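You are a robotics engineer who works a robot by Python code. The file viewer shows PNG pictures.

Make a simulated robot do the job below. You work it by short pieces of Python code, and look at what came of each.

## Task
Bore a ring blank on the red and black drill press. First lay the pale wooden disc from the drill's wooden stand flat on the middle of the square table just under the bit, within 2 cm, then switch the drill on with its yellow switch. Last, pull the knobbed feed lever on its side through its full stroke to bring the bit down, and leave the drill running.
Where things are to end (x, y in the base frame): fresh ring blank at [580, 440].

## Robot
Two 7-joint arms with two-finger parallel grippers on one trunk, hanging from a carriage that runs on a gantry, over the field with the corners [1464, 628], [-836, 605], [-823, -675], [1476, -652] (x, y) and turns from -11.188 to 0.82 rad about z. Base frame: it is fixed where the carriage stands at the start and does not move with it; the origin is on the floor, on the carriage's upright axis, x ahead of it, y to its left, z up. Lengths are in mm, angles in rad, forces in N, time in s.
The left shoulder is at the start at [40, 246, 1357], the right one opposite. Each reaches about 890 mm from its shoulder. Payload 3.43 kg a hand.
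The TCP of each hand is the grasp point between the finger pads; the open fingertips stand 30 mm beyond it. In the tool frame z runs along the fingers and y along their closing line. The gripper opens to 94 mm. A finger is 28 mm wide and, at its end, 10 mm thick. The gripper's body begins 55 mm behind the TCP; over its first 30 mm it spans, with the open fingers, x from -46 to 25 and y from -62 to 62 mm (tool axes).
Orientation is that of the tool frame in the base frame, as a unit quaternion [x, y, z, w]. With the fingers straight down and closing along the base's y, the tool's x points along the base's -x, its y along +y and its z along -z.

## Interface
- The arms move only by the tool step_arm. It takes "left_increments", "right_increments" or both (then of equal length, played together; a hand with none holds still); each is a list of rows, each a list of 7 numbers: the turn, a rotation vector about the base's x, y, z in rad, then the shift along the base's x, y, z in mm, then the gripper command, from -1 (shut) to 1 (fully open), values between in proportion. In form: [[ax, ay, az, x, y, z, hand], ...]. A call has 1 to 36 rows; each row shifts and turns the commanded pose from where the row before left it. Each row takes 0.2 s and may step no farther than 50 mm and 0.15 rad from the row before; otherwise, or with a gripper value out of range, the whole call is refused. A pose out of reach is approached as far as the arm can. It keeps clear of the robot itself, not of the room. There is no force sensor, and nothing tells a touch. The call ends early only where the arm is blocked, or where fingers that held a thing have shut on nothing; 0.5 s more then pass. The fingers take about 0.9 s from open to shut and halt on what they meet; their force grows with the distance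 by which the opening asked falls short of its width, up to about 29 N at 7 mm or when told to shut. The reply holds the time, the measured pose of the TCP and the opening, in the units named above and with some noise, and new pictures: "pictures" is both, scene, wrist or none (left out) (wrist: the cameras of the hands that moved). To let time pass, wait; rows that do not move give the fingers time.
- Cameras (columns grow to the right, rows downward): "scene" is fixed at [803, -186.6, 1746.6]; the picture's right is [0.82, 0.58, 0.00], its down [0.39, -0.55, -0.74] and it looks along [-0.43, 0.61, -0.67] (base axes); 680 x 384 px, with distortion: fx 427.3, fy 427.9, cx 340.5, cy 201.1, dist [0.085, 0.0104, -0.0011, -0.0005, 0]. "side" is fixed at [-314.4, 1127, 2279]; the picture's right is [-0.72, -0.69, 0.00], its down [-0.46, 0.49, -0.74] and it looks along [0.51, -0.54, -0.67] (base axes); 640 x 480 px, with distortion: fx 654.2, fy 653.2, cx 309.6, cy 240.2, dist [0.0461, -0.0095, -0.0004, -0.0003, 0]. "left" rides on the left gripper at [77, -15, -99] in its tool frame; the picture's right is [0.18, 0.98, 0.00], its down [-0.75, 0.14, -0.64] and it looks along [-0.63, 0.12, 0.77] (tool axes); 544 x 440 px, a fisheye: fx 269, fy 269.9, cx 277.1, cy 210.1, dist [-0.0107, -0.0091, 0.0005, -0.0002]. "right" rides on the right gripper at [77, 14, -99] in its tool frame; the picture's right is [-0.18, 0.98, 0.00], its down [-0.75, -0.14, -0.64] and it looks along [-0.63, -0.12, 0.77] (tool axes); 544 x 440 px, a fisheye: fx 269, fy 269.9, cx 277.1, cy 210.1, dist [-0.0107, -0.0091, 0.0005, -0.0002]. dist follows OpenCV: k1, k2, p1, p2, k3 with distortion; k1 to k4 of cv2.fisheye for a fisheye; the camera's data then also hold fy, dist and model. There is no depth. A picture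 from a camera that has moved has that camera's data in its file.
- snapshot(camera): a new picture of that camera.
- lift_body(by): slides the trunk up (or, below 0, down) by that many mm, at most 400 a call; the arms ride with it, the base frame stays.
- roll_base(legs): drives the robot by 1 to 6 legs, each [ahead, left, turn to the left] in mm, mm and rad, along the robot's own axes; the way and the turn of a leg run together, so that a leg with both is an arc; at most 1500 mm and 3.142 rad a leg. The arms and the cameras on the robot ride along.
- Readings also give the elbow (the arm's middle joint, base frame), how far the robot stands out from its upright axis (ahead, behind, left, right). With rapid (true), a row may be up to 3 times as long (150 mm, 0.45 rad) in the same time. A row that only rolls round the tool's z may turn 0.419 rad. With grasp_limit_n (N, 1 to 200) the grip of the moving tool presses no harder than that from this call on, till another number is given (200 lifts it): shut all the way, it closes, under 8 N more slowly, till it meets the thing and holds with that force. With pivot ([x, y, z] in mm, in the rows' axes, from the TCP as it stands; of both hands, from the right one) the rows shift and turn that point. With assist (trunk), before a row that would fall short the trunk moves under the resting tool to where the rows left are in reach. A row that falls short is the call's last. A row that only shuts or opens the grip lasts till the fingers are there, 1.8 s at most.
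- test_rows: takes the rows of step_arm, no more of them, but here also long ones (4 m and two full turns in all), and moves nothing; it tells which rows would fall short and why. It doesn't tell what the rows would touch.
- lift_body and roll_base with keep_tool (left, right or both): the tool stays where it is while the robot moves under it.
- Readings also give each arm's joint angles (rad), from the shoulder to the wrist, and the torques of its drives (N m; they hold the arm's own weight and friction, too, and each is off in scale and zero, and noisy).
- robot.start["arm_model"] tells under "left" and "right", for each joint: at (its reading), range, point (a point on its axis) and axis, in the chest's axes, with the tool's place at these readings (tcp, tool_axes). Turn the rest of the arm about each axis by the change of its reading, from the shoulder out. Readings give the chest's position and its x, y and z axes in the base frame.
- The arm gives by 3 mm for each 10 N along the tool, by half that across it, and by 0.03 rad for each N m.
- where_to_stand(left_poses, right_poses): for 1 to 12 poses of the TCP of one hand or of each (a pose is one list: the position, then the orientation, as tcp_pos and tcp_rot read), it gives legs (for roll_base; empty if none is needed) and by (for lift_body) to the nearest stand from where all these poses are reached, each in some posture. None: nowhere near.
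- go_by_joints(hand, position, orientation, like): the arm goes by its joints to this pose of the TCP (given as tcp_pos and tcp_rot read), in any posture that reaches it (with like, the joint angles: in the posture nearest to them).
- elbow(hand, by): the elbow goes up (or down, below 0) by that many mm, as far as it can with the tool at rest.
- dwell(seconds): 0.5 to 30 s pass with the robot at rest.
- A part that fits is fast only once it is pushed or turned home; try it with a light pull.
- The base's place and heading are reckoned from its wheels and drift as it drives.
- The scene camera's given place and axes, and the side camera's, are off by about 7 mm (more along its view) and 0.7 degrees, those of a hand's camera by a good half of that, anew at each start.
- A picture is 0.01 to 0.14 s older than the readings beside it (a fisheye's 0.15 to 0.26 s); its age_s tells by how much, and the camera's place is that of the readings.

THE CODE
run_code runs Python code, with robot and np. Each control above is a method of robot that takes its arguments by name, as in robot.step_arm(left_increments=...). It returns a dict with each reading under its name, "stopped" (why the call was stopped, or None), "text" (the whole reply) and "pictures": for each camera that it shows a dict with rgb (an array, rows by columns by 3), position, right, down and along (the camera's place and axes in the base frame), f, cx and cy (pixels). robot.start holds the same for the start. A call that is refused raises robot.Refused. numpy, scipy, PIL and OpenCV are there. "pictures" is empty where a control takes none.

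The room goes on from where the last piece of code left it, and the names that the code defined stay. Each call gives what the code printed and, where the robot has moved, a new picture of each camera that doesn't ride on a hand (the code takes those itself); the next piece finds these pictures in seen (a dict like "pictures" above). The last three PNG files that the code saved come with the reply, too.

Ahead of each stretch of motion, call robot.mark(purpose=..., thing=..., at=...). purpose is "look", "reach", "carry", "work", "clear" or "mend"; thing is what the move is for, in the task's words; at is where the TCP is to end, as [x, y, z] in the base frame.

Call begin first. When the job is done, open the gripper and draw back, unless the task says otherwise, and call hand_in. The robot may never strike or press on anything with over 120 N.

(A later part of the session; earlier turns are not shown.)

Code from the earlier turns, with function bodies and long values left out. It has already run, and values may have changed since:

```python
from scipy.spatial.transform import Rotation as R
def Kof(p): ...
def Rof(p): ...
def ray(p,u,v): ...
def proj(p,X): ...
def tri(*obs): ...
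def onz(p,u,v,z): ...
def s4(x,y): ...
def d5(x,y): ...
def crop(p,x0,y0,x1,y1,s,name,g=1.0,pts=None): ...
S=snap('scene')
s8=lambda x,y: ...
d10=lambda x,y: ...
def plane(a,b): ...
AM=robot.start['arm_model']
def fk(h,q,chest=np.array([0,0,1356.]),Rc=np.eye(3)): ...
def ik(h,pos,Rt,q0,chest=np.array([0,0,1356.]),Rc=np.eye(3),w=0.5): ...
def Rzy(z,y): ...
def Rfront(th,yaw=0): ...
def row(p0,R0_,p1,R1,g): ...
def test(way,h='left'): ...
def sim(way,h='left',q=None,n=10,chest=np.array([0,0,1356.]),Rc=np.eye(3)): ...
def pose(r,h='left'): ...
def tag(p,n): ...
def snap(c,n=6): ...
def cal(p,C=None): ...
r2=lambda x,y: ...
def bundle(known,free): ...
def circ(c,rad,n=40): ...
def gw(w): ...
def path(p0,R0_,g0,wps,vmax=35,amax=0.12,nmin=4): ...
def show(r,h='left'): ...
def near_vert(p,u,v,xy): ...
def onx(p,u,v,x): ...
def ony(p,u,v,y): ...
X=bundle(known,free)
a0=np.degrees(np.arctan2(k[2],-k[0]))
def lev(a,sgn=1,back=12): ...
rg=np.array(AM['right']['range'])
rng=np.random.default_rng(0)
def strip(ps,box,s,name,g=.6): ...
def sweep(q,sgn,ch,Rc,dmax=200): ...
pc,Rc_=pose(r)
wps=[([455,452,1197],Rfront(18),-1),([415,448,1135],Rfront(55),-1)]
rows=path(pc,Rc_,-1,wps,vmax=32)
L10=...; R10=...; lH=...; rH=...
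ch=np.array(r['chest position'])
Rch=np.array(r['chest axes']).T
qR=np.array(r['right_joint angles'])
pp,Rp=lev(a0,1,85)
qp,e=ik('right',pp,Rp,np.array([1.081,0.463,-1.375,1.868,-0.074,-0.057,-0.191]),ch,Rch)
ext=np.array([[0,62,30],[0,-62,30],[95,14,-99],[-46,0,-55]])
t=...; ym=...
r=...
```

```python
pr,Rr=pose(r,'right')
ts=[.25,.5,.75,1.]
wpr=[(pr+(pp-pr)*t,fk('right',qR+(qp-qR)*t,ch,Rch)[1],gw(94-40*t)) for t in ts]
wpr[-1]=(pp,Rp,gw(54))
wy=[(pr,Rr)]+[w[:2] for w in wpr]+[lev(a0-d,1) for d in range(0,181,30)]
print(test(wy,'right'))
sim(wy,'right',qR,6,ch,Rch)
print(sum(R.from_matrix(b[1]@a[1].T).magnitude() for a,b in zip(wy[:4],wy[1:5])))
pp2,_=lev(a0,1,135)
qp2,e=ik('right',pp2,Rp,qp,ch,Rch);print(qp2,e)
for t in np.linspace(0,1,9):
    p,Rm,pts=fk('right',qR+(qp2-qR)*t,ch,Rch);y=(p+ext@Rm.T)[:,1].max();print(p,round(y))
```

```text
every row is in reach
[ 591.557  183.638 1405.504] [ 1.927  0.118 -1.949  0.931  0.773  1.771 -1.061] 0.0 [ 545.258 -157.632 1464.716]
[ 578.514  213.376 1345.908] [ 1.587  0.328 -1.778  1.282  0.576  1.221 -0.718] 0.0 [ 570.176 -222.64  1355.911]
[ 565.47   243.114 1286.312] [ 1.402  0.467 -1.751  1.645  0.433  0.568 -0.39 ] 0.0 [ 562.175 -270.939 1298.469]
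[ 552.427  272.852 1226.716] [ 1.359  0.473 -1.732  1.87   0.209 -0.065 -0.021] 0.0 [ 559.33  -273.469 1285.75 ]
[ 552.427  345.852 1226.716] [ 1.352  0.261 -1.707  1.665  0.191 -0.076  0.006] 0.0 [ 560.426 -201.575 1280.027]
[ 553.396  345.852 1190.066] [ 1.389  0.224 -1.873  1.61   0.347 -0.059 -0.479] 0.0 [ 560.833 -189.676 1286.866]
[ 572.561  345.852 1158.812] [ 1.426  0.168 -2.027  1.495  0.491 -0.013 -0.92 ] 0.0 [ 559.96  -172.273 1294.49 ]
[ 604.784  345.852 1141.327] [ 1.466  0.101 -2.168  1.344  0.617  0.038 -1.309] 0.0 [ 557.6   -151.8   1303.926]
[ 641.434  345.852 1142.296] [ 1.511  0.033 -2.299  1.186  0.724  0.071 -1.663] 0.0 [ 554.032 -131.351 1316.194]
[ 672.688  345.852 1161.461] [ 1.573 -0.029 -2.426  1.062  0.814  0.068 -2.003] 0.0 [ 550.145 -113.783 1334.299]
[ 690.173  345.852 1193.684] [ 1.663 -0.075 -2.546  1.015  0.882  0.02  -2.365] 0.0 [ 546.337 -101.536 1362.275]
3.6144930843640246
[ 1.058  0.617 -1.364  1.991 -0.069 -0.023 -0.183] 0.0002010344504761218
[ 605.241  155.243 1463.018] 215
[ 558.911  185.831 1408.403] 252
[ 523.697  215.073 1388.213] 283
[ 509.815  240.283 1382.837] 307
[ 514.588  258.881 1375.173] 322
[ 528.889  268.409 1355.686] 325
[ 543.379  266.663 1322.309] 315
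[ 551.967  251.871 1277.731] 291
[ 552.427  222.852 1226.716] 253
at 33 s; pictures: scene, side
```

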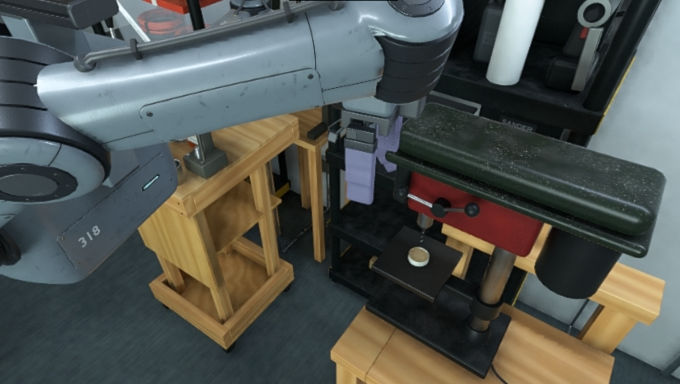

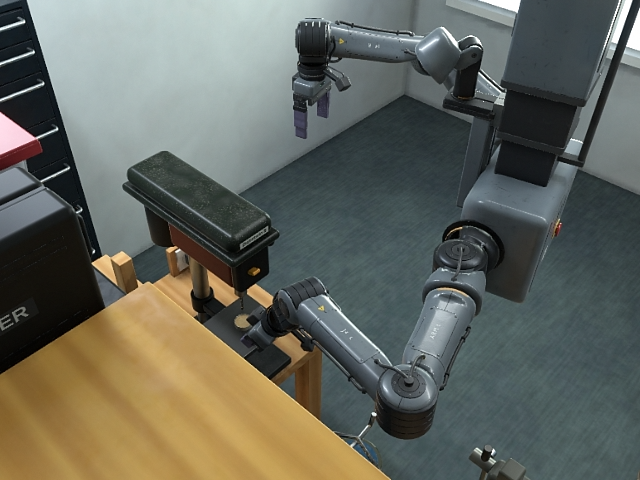

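```python
print([round((w[0]+ext@w[1].T)[:,1].max()) for w in wpr])
rows=path(pr,Rr,1,wpr,vmax=35,amax=0.14);print(len(rows),np.linalg.norm(np.array(rows)[:,:3],axis=1).max())
t=robot.test_rows(right_increments=rows);print(t['text'])
if 'short' not in t['text']:
    r=robot.step_arm(right_increments=rows);show(r,'right')
    R11=snap('right')
    rI=crop(cal(R11),0,0,544,440,2,'a.png',0.6,np.array(list(X.values())))
    rJ=crop(R10,390,55,460,180,8,'b.png',0.6)
```

```text
[252, 276, 291, 303]
29 0.13486914495934205
every row is in reach
stopped None t 40.9 chest [130.9, 2.2, 1356.7]
  tcp_pos [553.7, 273.6, 1224.8]
  tcp_rot [0.703, -0.081, -0.083, -0.702]
  width 55.1
  joint angles [1.267, 0.48, -1.618, 1.866, 0.117, -0.049, -0.079]
  joint torques [19.97, -1.69, 12.97, 3.55, 2.35, 0.18, -0.16]
  elbow [552.7, -277.8, 1260.2]
at 41 s; pictures: scene, side, a.png, b.png
```

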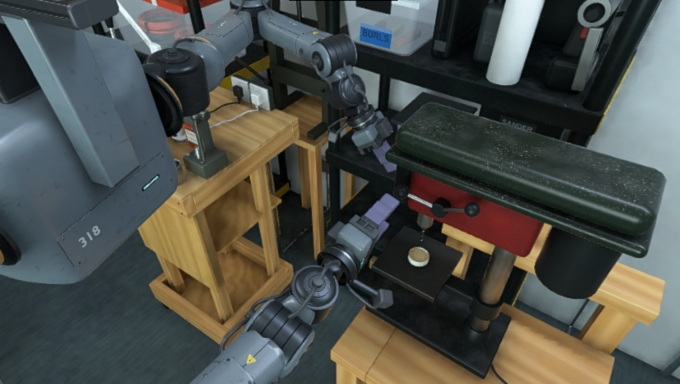

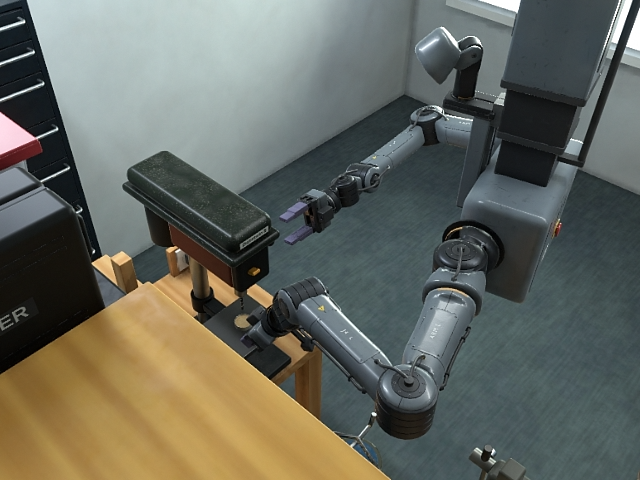

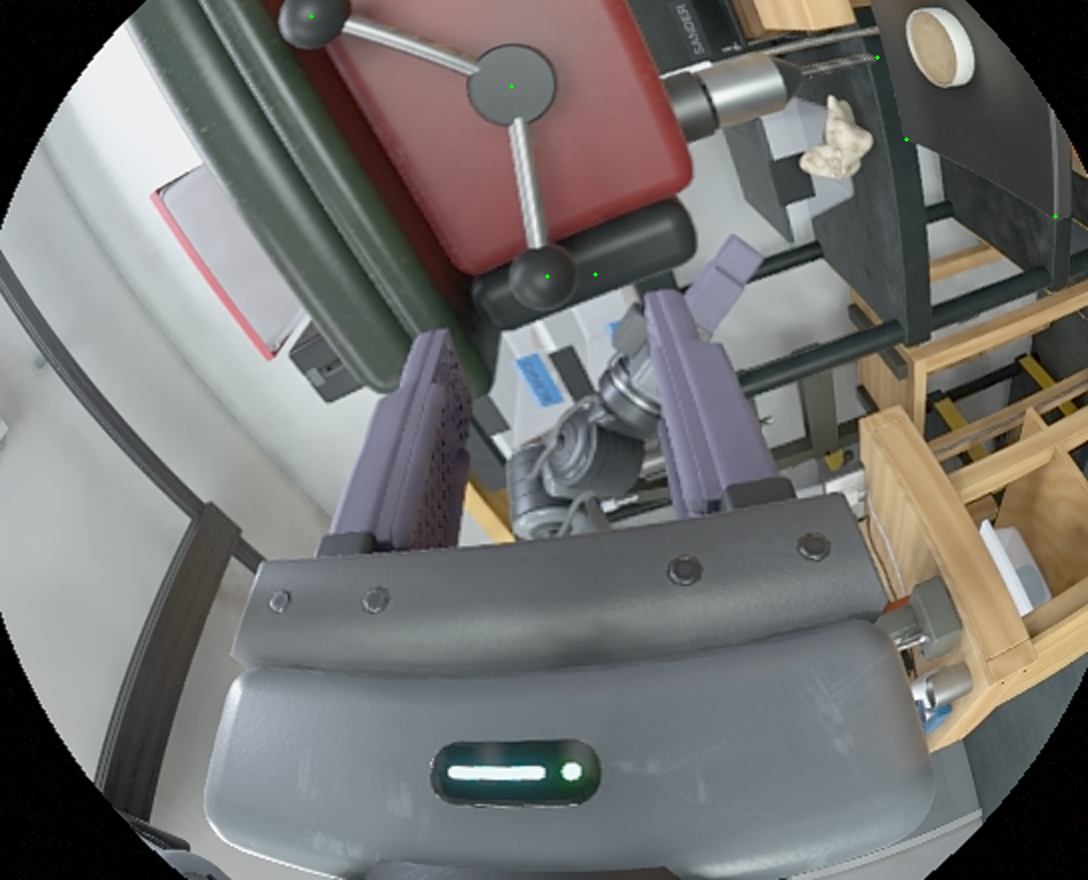

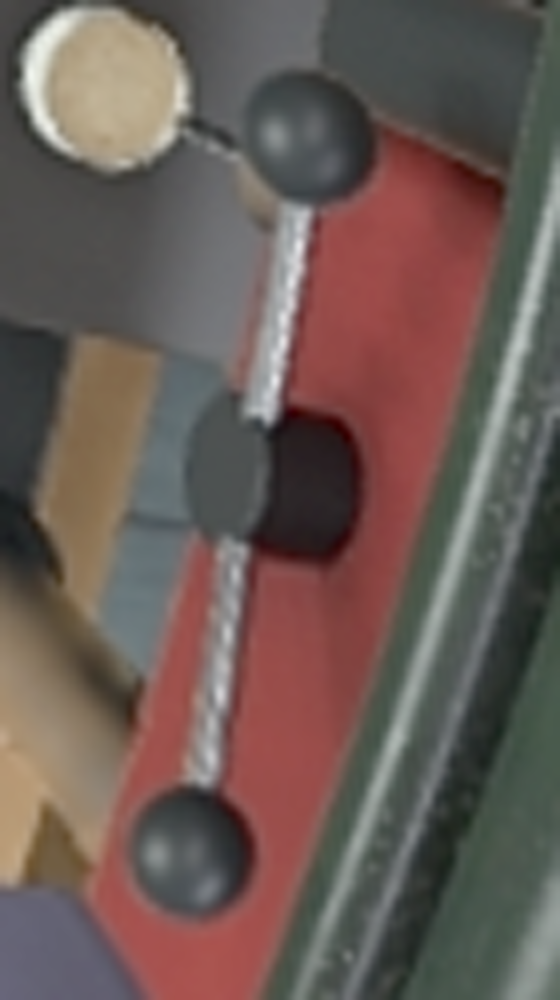

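```python
cR10=cal(R10);cS=cal(S)
J=lambda x,y:(cR10,*rJ(x,y)[1:])
kn=tri(rI(543,278),J(310,137));kn2=tri(rI(314,16),J(191,852));hb=tri(rI(511,85),J(228,470))
print(kn,kn2,hb)
print(tri(rI(543,278),(cal(L10),*lH(65,584)[1:])))
print('disc',tri(rI(931,47),J(115,90),(cal(L10),*lH(327,188)[1:])),'bit',tri(rI(879,57),(cal(L10),*lH(305,249)[1:])))
for k_ in(kn[0],kn2[0]):
    k=k_-hb[0];print(np.hypot(k[0],k[2]),np.degrees(np.arctan2(k[2],-k[0])),k[1])
print('lid edge',tri(rI(490,388),(cR10,*rH(922,103)[1:])))
crop(R11,130,0,330,180,5,'a.png',0.6)
```

```text
(array([ 553.04 ,  356.435, 1228.215]), [0.1, 0.1]) (array([ 681.374,  357.272, 1253.403]), [0.8, 0.8]) (array([ 622.325,  368.742, 1208.384]), [0.2, 0.2])
(array([ 552.15 ,  359.324, 1227.982]), [0.9, 0.9])
disc (array([576.902, 440.878, 985.184]), [1.0, 1.0, 0.4]) bit (array([ 577.038,  441.03 , 1026.922]), [1.3, 1.3])
72.06635307113821 15.972495650907394 -12.307536747366044
74.25383674186259 142.67815786029874 -11.470145833760682
lid edge (array([ 509.323,  367.943, 1275.598]), [0.4, 0.4])
at 41 s; pictures: a.png
```

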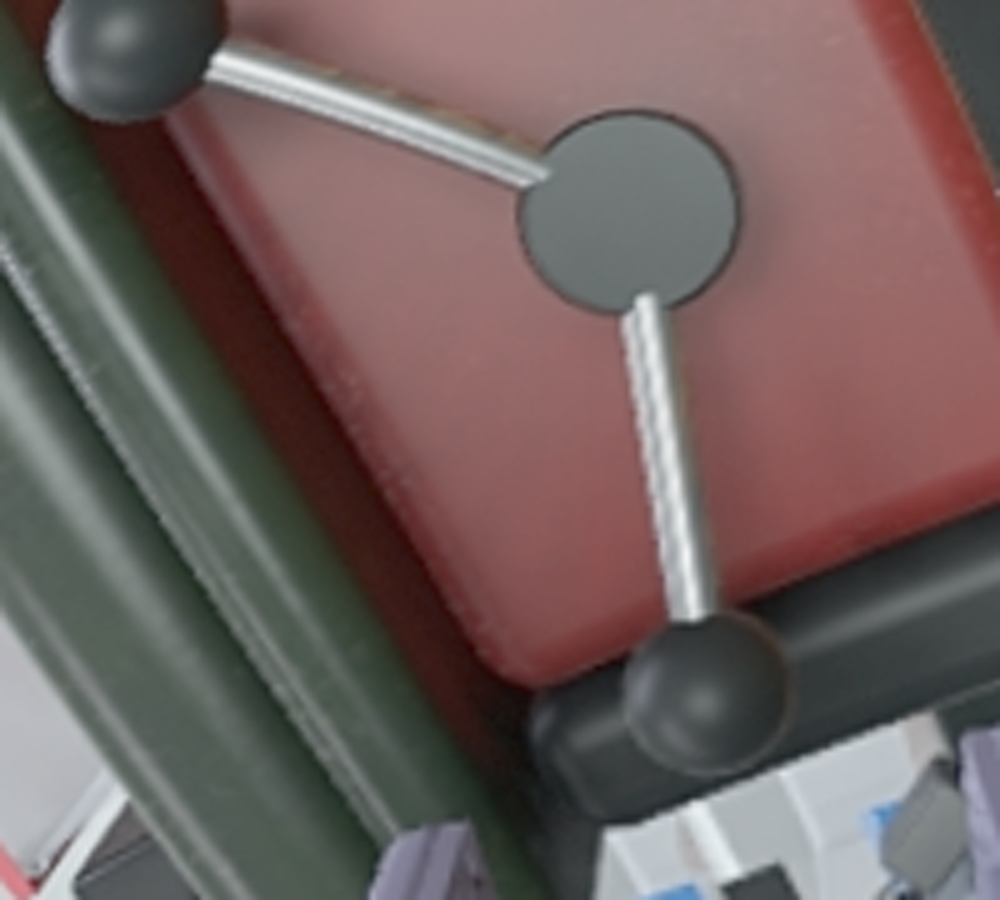

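```python
hub=np.array([622.3,357,1208.4]);rad=72.2;a0=15.9
pr,Rr=pose(r,'right')
pk,Rk=lev(a0,1,12)
rows=path(pr,Rr,gw(54),[(lev(a0,1,60)[0],Rk,gw(42)),(pk,Rk,gw(42))],vmax=20)
r=robot.step_arm(right_increments=rows);show(r,'right')
tq0=np.array(r['right_joint torques'])
if r['stopped'] is None and np.linalg.norm(pose(r,'right')[0]-pk)<4:
    r=robot.step_arm(right_increments=[[0,0,0,0,0,0,-1]],grasp_limit_n=200);show(r,'right')
print(pk)
R12=snap('right',3);L12=snap('left',3)
crop(cal(R12),0,0,544,440,2,'a.png',0.6);crop(L12,0,0,272,330,3,'b.png',0.6)
```

```text
stopped None t 45.1 chest [130.9, 2.1, 1357.2]
  tcp_pos [552.5, 344.0, 1228.5]
  tcp_rot [0.7, -0.099, -0.098, -0.7]
  width 41.9
  joint angles [1.267, 0.271, -1.595, 1.674, 0.098, -0.073, -0.024]
  joint torques [20.46, -2.68, 12.29, 3.3, 2.26, 0.05, -0.2]
  elbow [554.2, -209.4, 1258.9]
stopped None t 46.1 chest [130.9, 2.2, 1357.2]
  tcp_pos [552.5, 344.3, 1228.4]
  tcp_rot [0.7, -0.099, -0.098, -0.7]
  width 25.6
  joint angles [1.267, 0.271, -1.595, 1.672, 0.099, -0.073, -0.024]
  joint torques [20.04, -2.1, 13.26, 3.52, 2.28, 0.08, -0.08]
  elbow [553.4, -208.6, 1256.6]
[ 552.862  345.    1228.18 ]
at 47 s; pictures: scene, side, a.png, b.png
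```

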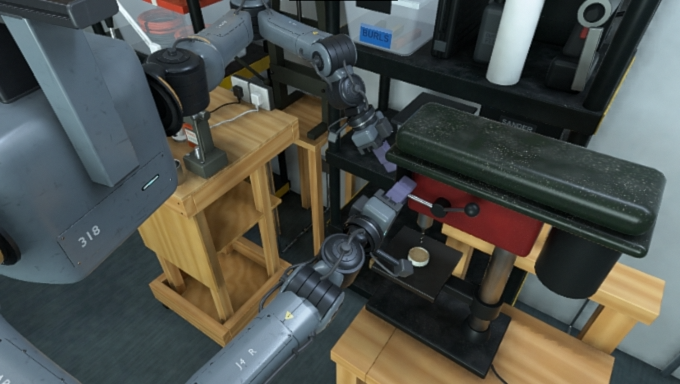

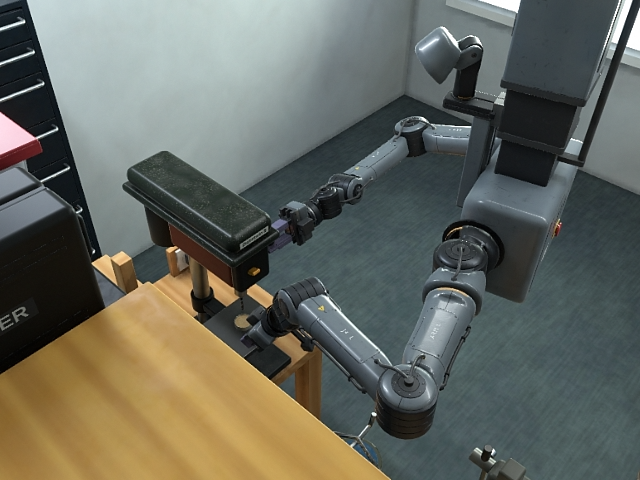

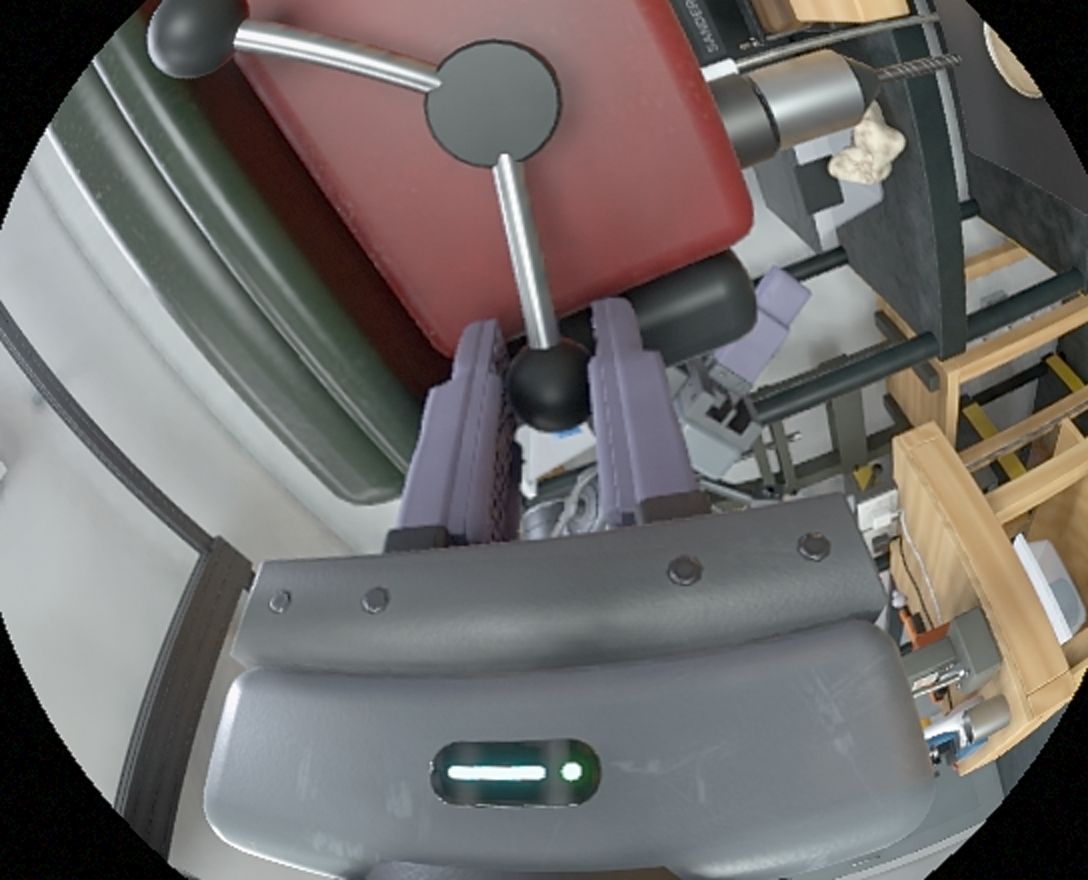

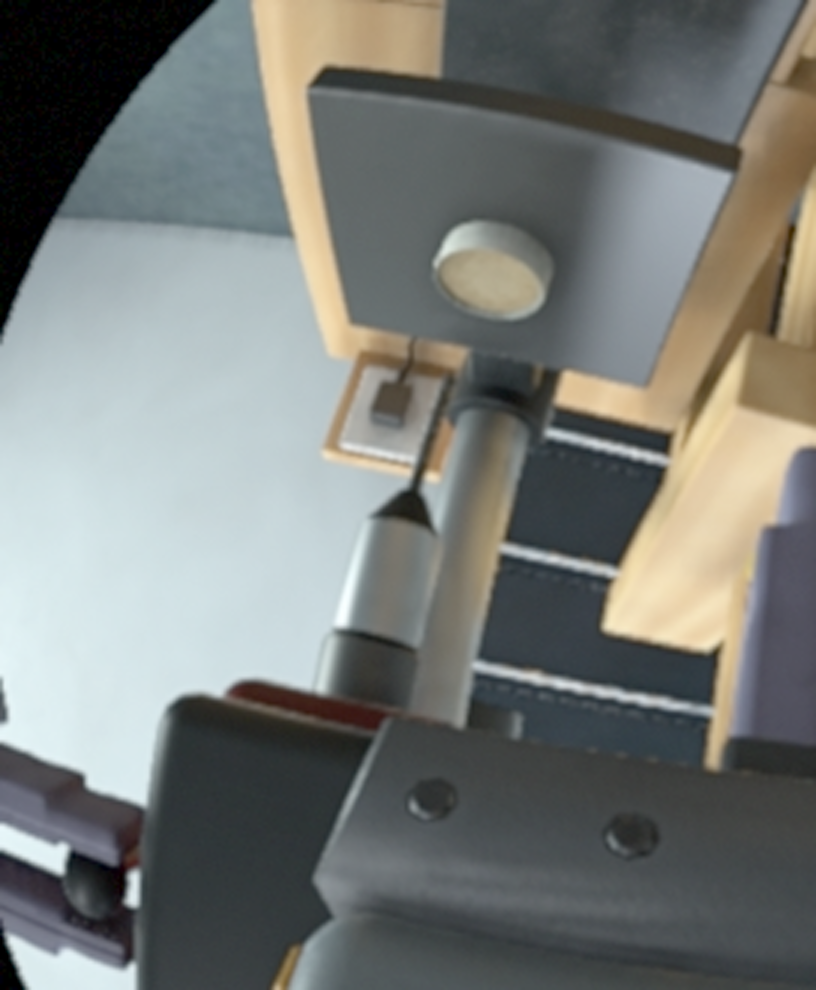

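```python
def axes(h,q,Rc):
    m=AM[h];Rm=np.eye(3);out=[]
    for i in range(7):
        a=np.array(m['axis'][i]);out.append(Rc@Rm@a);Rm=Rm@R.from_rotvec(a*(q[i]-m['at'][i])).as_matrix()
    return np.array(out)
def gfeat(h,q,Rc):
    p,Rm,pts=fk(h,q,np.zeros(3),Rc);A=axes(h,q,Rc);ez=[0,0,1];u=(pts[5]-pts[4])/78
    return np.array([[A[4]@np.cross(Rm[:,2],ez),A[4]@np.cross(u,ez)],[A[5]@np.cross(Rm[:,2],ez),0]]),p,Rm,pts,A
dat=[('left',[-0.236,0.754,-0.557,1.991,0.361,-0.672,0.644],[1.07,.63]),('left',[0.061,0.538,-0.588,1.525,0.197,-0.511,0.654],[.97,.57]),('left',[1.489,1.859,-1.97,2.297,0.271,-0.422,1.346],[2.02,.06]),('right',[1.267,0.48,-1.618,1.866,0.117,-0.049,-0.079],[2.35,.18]),('right',[1.267,0.271,-1.595,1.674,0.098,-0.073,-0.024],[2.26,.05])]
Gm=np.linalg.lstsq(np.vstack([gfeat(h,q,np.eye(3))[0] for h,q,_ in dat]),np.hstack([d[2] for d in dat]),rcond=None);print(Gm[:2]);Gm=Gm[0]
def state(r,dc):
    G,p,Rm,pts,A=gfeat('right',r['right_joint angles'],Rch);k=p+12*Rm[:,2]
    Jm=np.array([[-A[i]@np.cross(k-pts[i],Rm[:,j])/1000 for j in(0,1)] for i in(4,5)])
    Fv=np.linalg.solve(Jm,np.array(r['right_joint torques'][4:6])-G@Gm)
    v=np.array(r['right_tcp_pos'])-hub;d=(a0-np.degrees(np.arctan2(v[2],-v[0]))+90)%360-90
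    print(f"cmd {dc:.1f} meas {d:.1f} rad {np.hypot(v[0],v[2]):.1f} y {v[1]:.1f} Frad {Fv[0]:.1f} Ftan {Fv[1]:.1f} w {r['right_width']} stop {r['stopped']}",r['right_joint torques'])
    return d,Fv
def turn(ds): return [row(*lev(a0-a),*lev(a0-b),-1) for a,b in zip(ds,ds[1:])]
robot.mark(purpose='work',thing='knobbed feed lever',at=[round(v) for v in lev(a0-90)[0]])
r=robot.step_arm(right_increments=turn([0,3,9,16,23,28,30]));dc=30;state(r,dc)
L13=snap('left',3);R13=snap('right',3)
strip([L12,L13],(90,60,200,250),5,'a.png');crop(R13,0,0,544,440,2,'b.png',0.6)
```

```text
(array([0.815, 1.504]), array([0.125]))
cmd 30.0 meas 30.2 rad 71.7 y -12.4 Frad -0.3 Ftan -0.9 w 25.6 stop None [21.37, -2.43, 13.04, 2.61, 2.05, 0.08, -0.1]
at 49 s; pictures: scene, side, a.png, b.png
```

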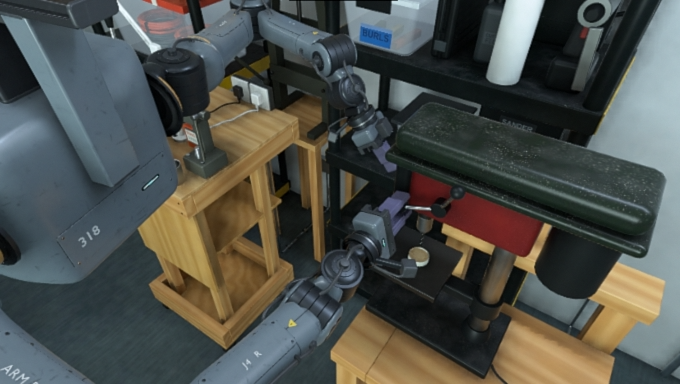

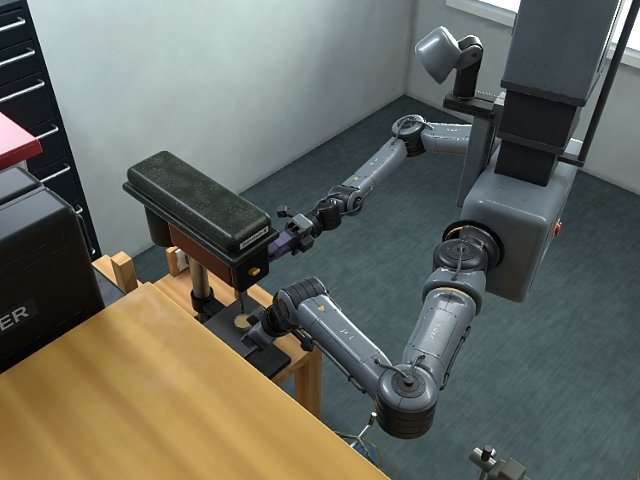

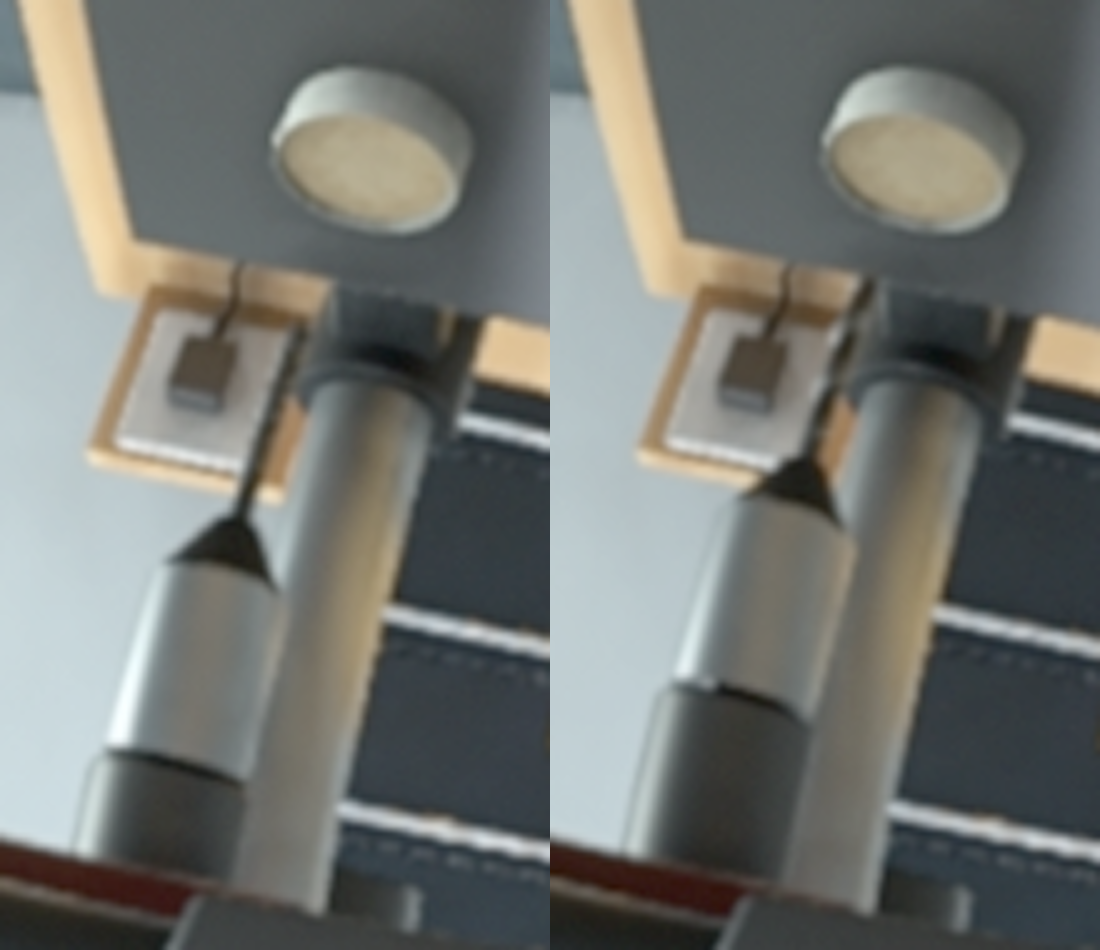

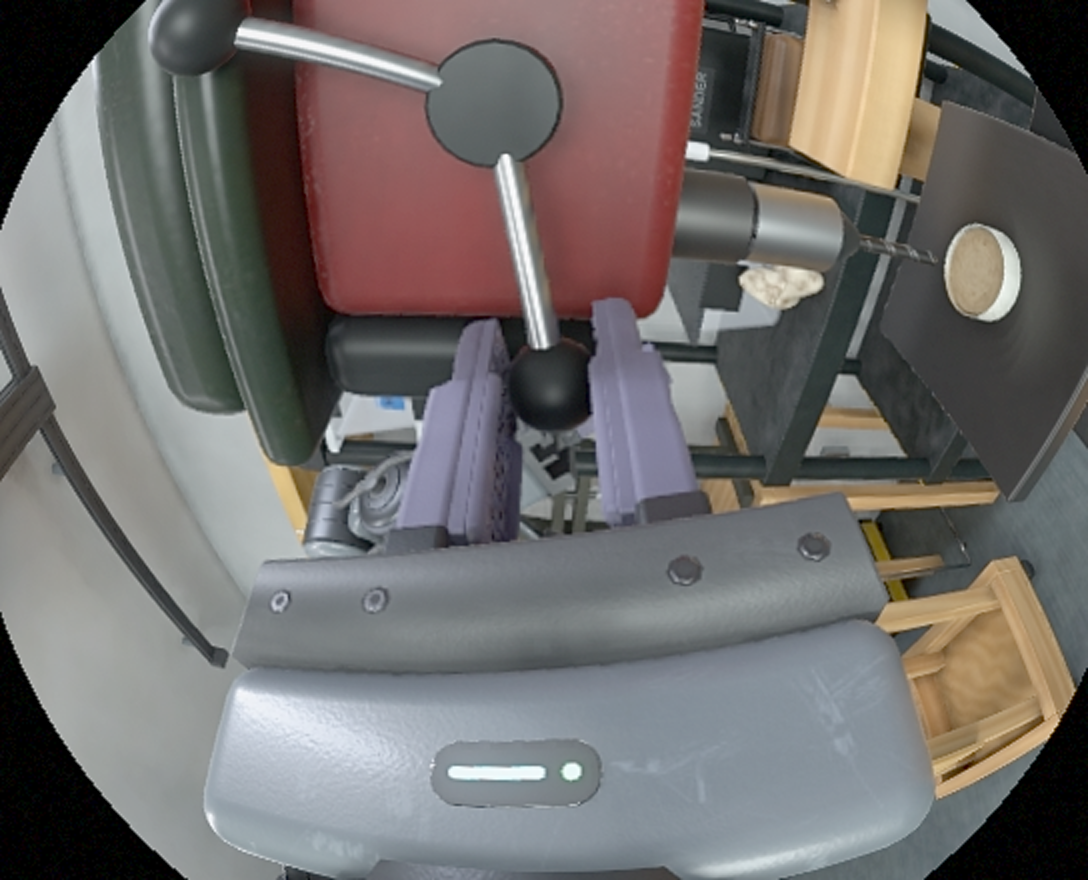

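```python
cL=cal(L12)
print([near_vert(cL,90+x/5,60+y/5,[577,440.5])[2] for x,y in((240,512),(253,455))],near_vert(cal(R13),938/2,261/2,[577,440.5]))
log=[]
for seg in ([33,39,46,52,56],[60,64],[68,72],[76,80],[83.5,87]):
    r=robot.step_arm(right_increments=turn([dc]+seg));dc=seg[-1];d,Fv=state(r,dc)
    if r['stopped'] or abs(Fv[1])>7 or dc-d>2: break
L14=snap('left',3);R14=snap('right',3)
strip([L12,L14],(90,60,200,250),5,'a.png');crop(R14,0,0,544,440,2,'b.png',0.6)
```

```text
[np.float64(1075.5849674586934), np.float64(1062.5716710551505)] [ 575.937  440.177 1014.552]
cmd 56.0 meas 55.5 rad 71.5 y -12.1 Frad -0.1 Ftan -0.5 w 25.4 stop None [20.32, -1.07, 12.04, 2.29, 2.2, 0.07, -0.32]
cmd 64.0 meas 63.8 rad 72.4 y -12.2 Frad -1.6 Ftan -1.7 w 25.5 stop None [22.55, -0.48, 12.99, 1.37, 2.41, -0.31, -0.15]
cmd 72.0 meas 70.6 rad 72.1 y -11.7 Frad -1.4 Ftan -1.8 w 25.5 stop None [22.72, -0.78, 13.06, 0.53, 2.42, -0.33, -0.13]
cmd 80.0 meas 79.4 rad 73.6 y -11.9 Frad -1.4 Ftan -4.0 w 25.5 stop None [22.09, 0.24, 11.84, -0.08, 2.28, -0.77, -0.17]
cmd 87.0 meas 87.2 rad 72.2 y -11.9 Frad -1.1 Ftan -2.9 w 26.0 stop None [23.68, -0.21, 11.74, -0.03, 2.42, -0.55, -0.22]
at 57 s; pictures: scene, side, a.png, b.png
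```

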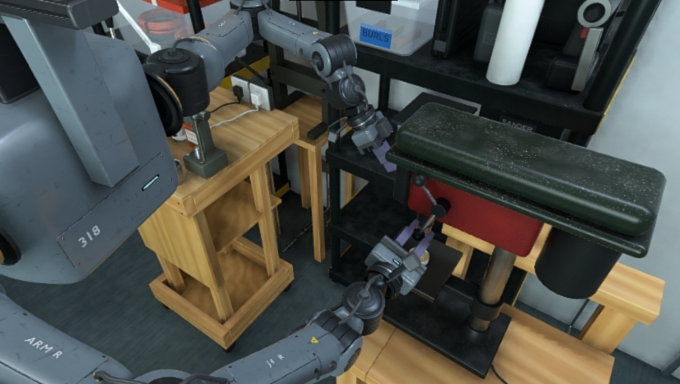

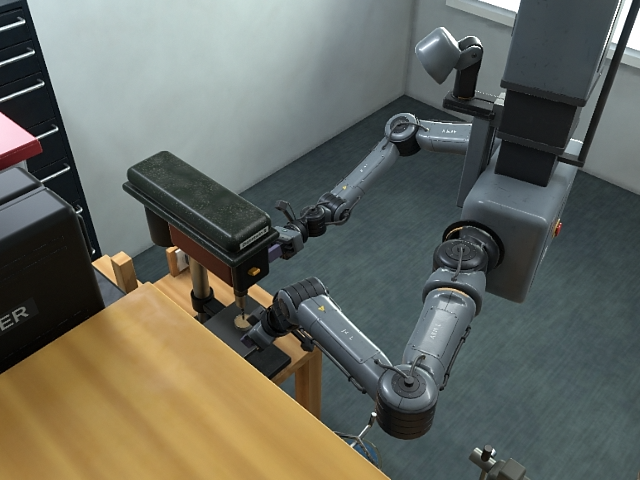

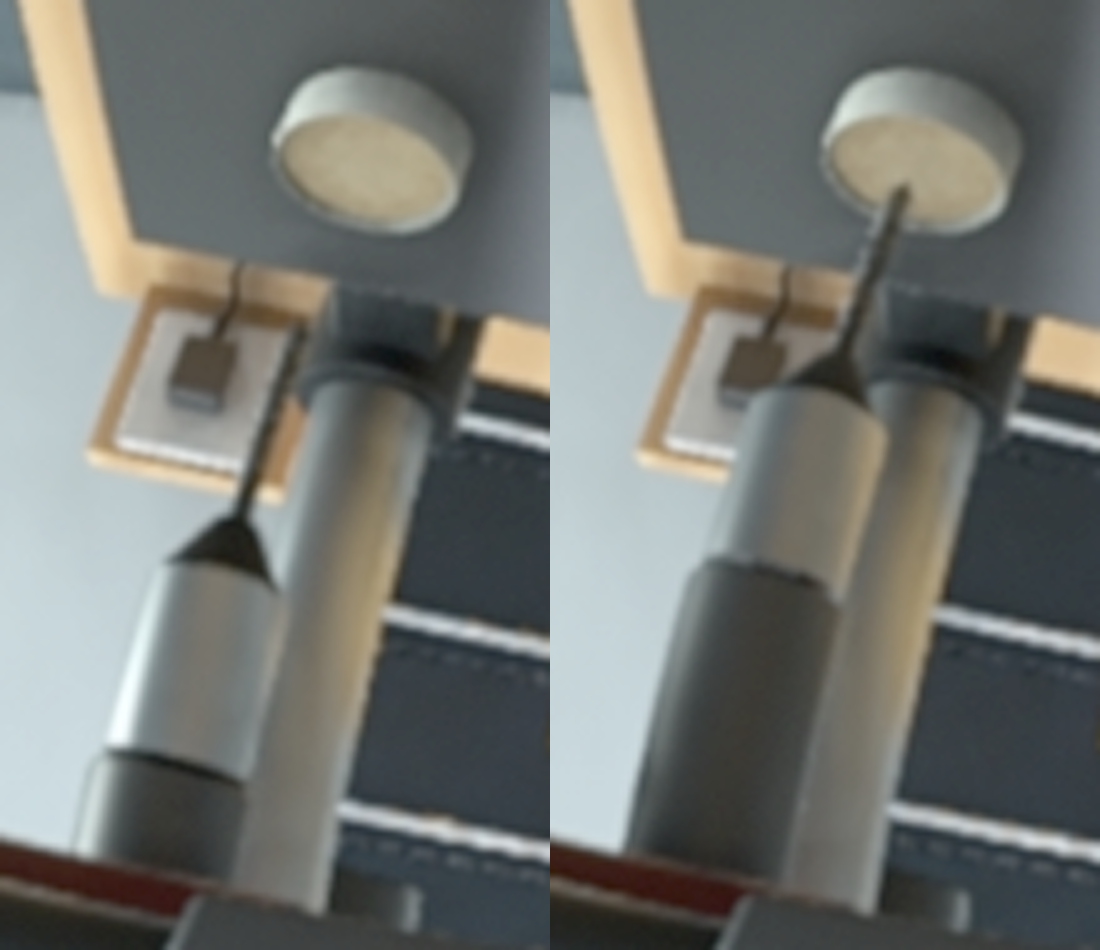

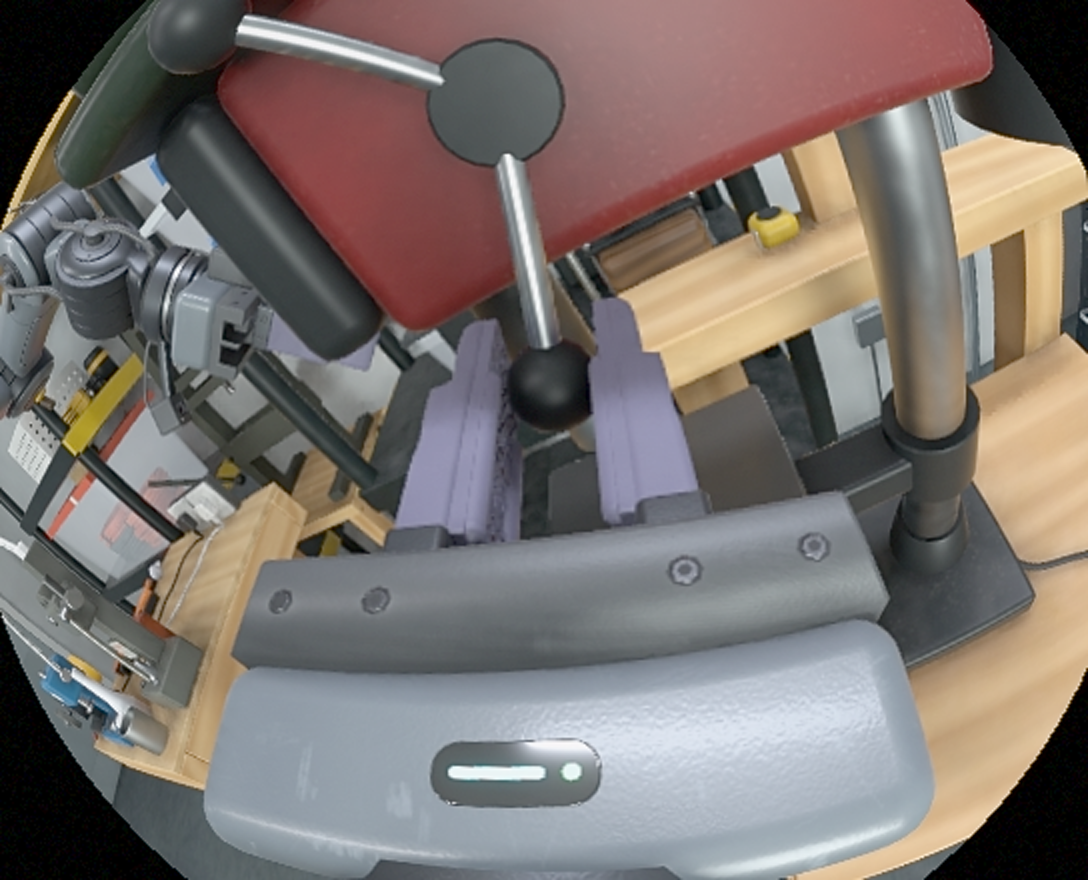

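```python
Ls=[]
for k in range(6):
    r=robot.step_arm(right_increments=turn([dc,dc+2.75,dc+5.5]));dc+=5.5;d,Fv=state(r,dc)
    if r['stopped'] or abs(Fv[1])>7 or dc-d>2: break
L15=snap('left',2);R15=snap('right',1)
strip([L14,L15],(90,60,200,250),5,'a.png');crop(R15,0,0,544,440,2,'b.png',0.6)
```

```text
cmd 92.5 meas 92.2 rad 73.0 y -12.2 Frad -2.6 Ftan -3.5 w 25.4 stop None [23.39, 0.23, 11.64, -1.03, 2.82, -0.76, -0.23]
cmd 98.0 meas 97.3 rad 73.0 y -11.5 Frad -1.4 Ftan -3.8 w 25.4 stop None [23.53, 0.77, 11.48, -2.09, 2.56, -0.78, -0.16]
cmd 103.5 meas 103.1 rad 72.0 y -11.8 Frad -2.3 Ftan -4.1 w 25.8 stop None [24.33, 1.06, 12.18, -0.71, 2.89, -0.87, -0.23]
cmd 109.0 meas 106.9 rad 71.3 y -10.9 Frad 1.4 Ftan -9.1 w 25.8 stop None [24.88, 2.44, 10.31, -3.88, 1.9, -1.87, -0.65]
at 62 s; pictures: scene, side, a.png, b.png
```

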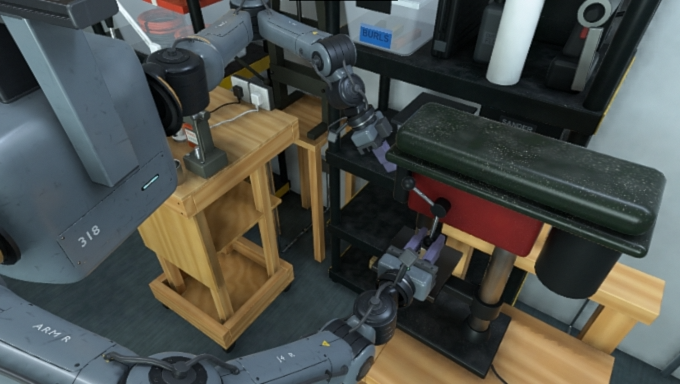

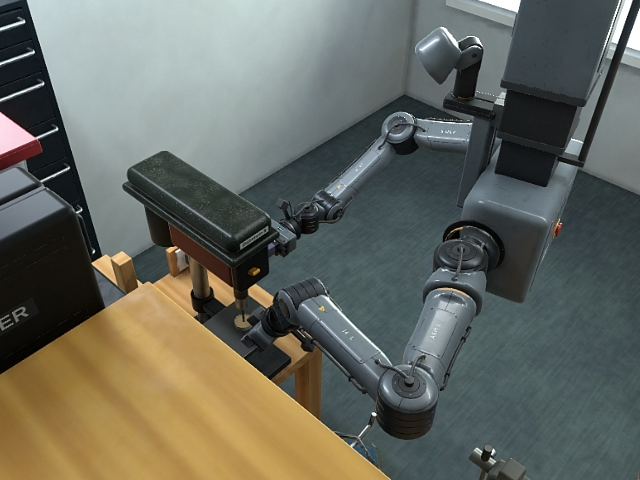

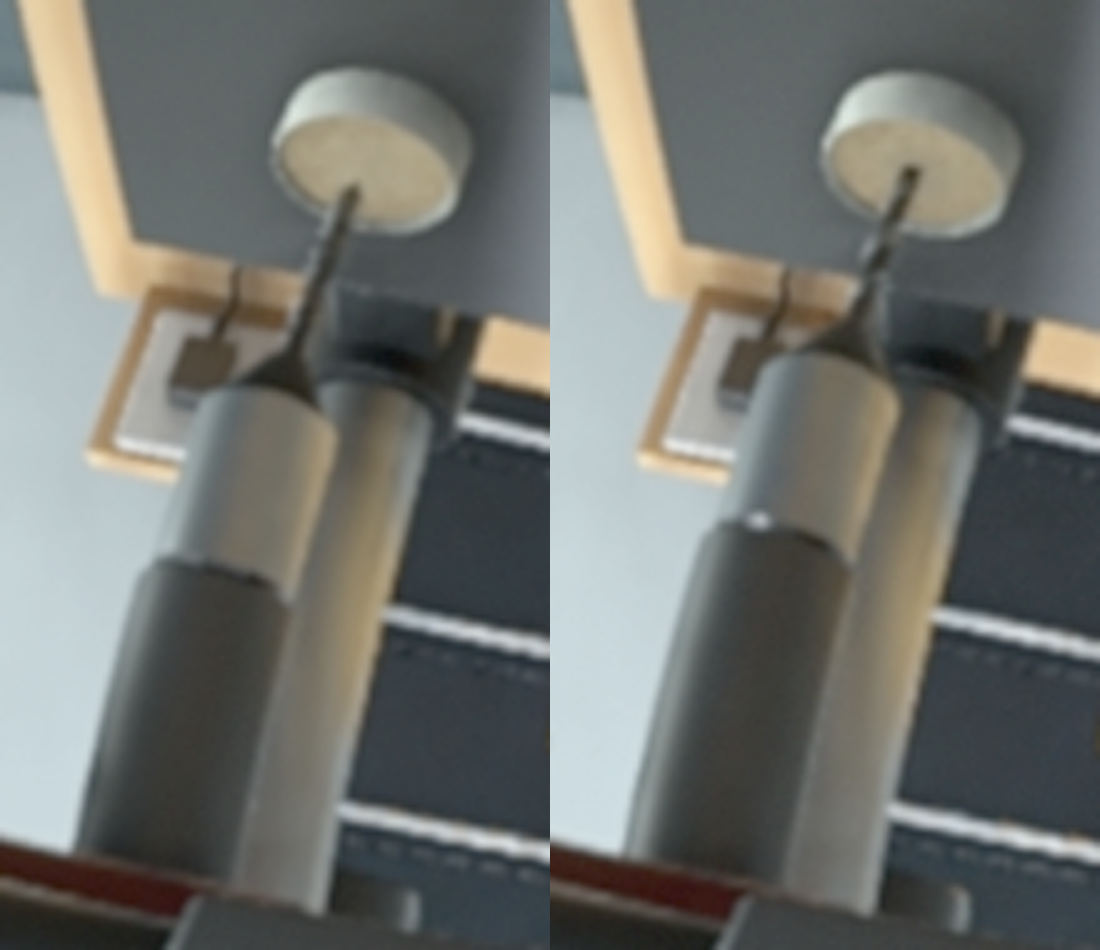

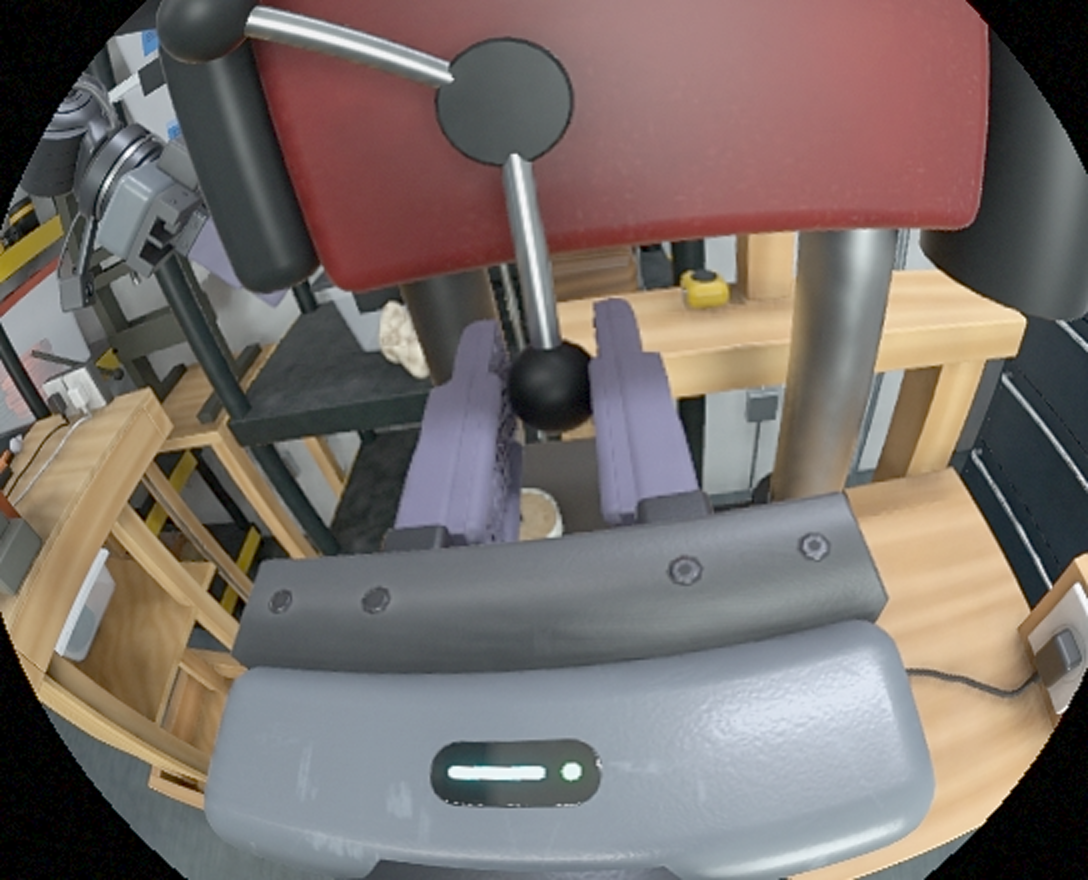

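```python
r=robot.step_arm(right_increments=turn([dc,dc+1.5,dc+3])+[[0,0,0,0,0,0,-1]]);dc+=3;d,Fv=state(r,dc)
L16=snap('left',2);R16=snap('right',1)
strip([L15,L16],(105,60,190,190),7,'a.png');crop(R16,0,0,544,440,2,'b.png',0.6)
```

```text
cmd 112.0 meas 107.0 rad 70.8 y -10.8 Frad 5.0 Ftan -15.2 w 25.9 stop None [24.62, 6.56, 10.21, -6.44, 1.08, -3.14, -0.62]
at 65 s; pictures: scene, side, a.png, b.png
```

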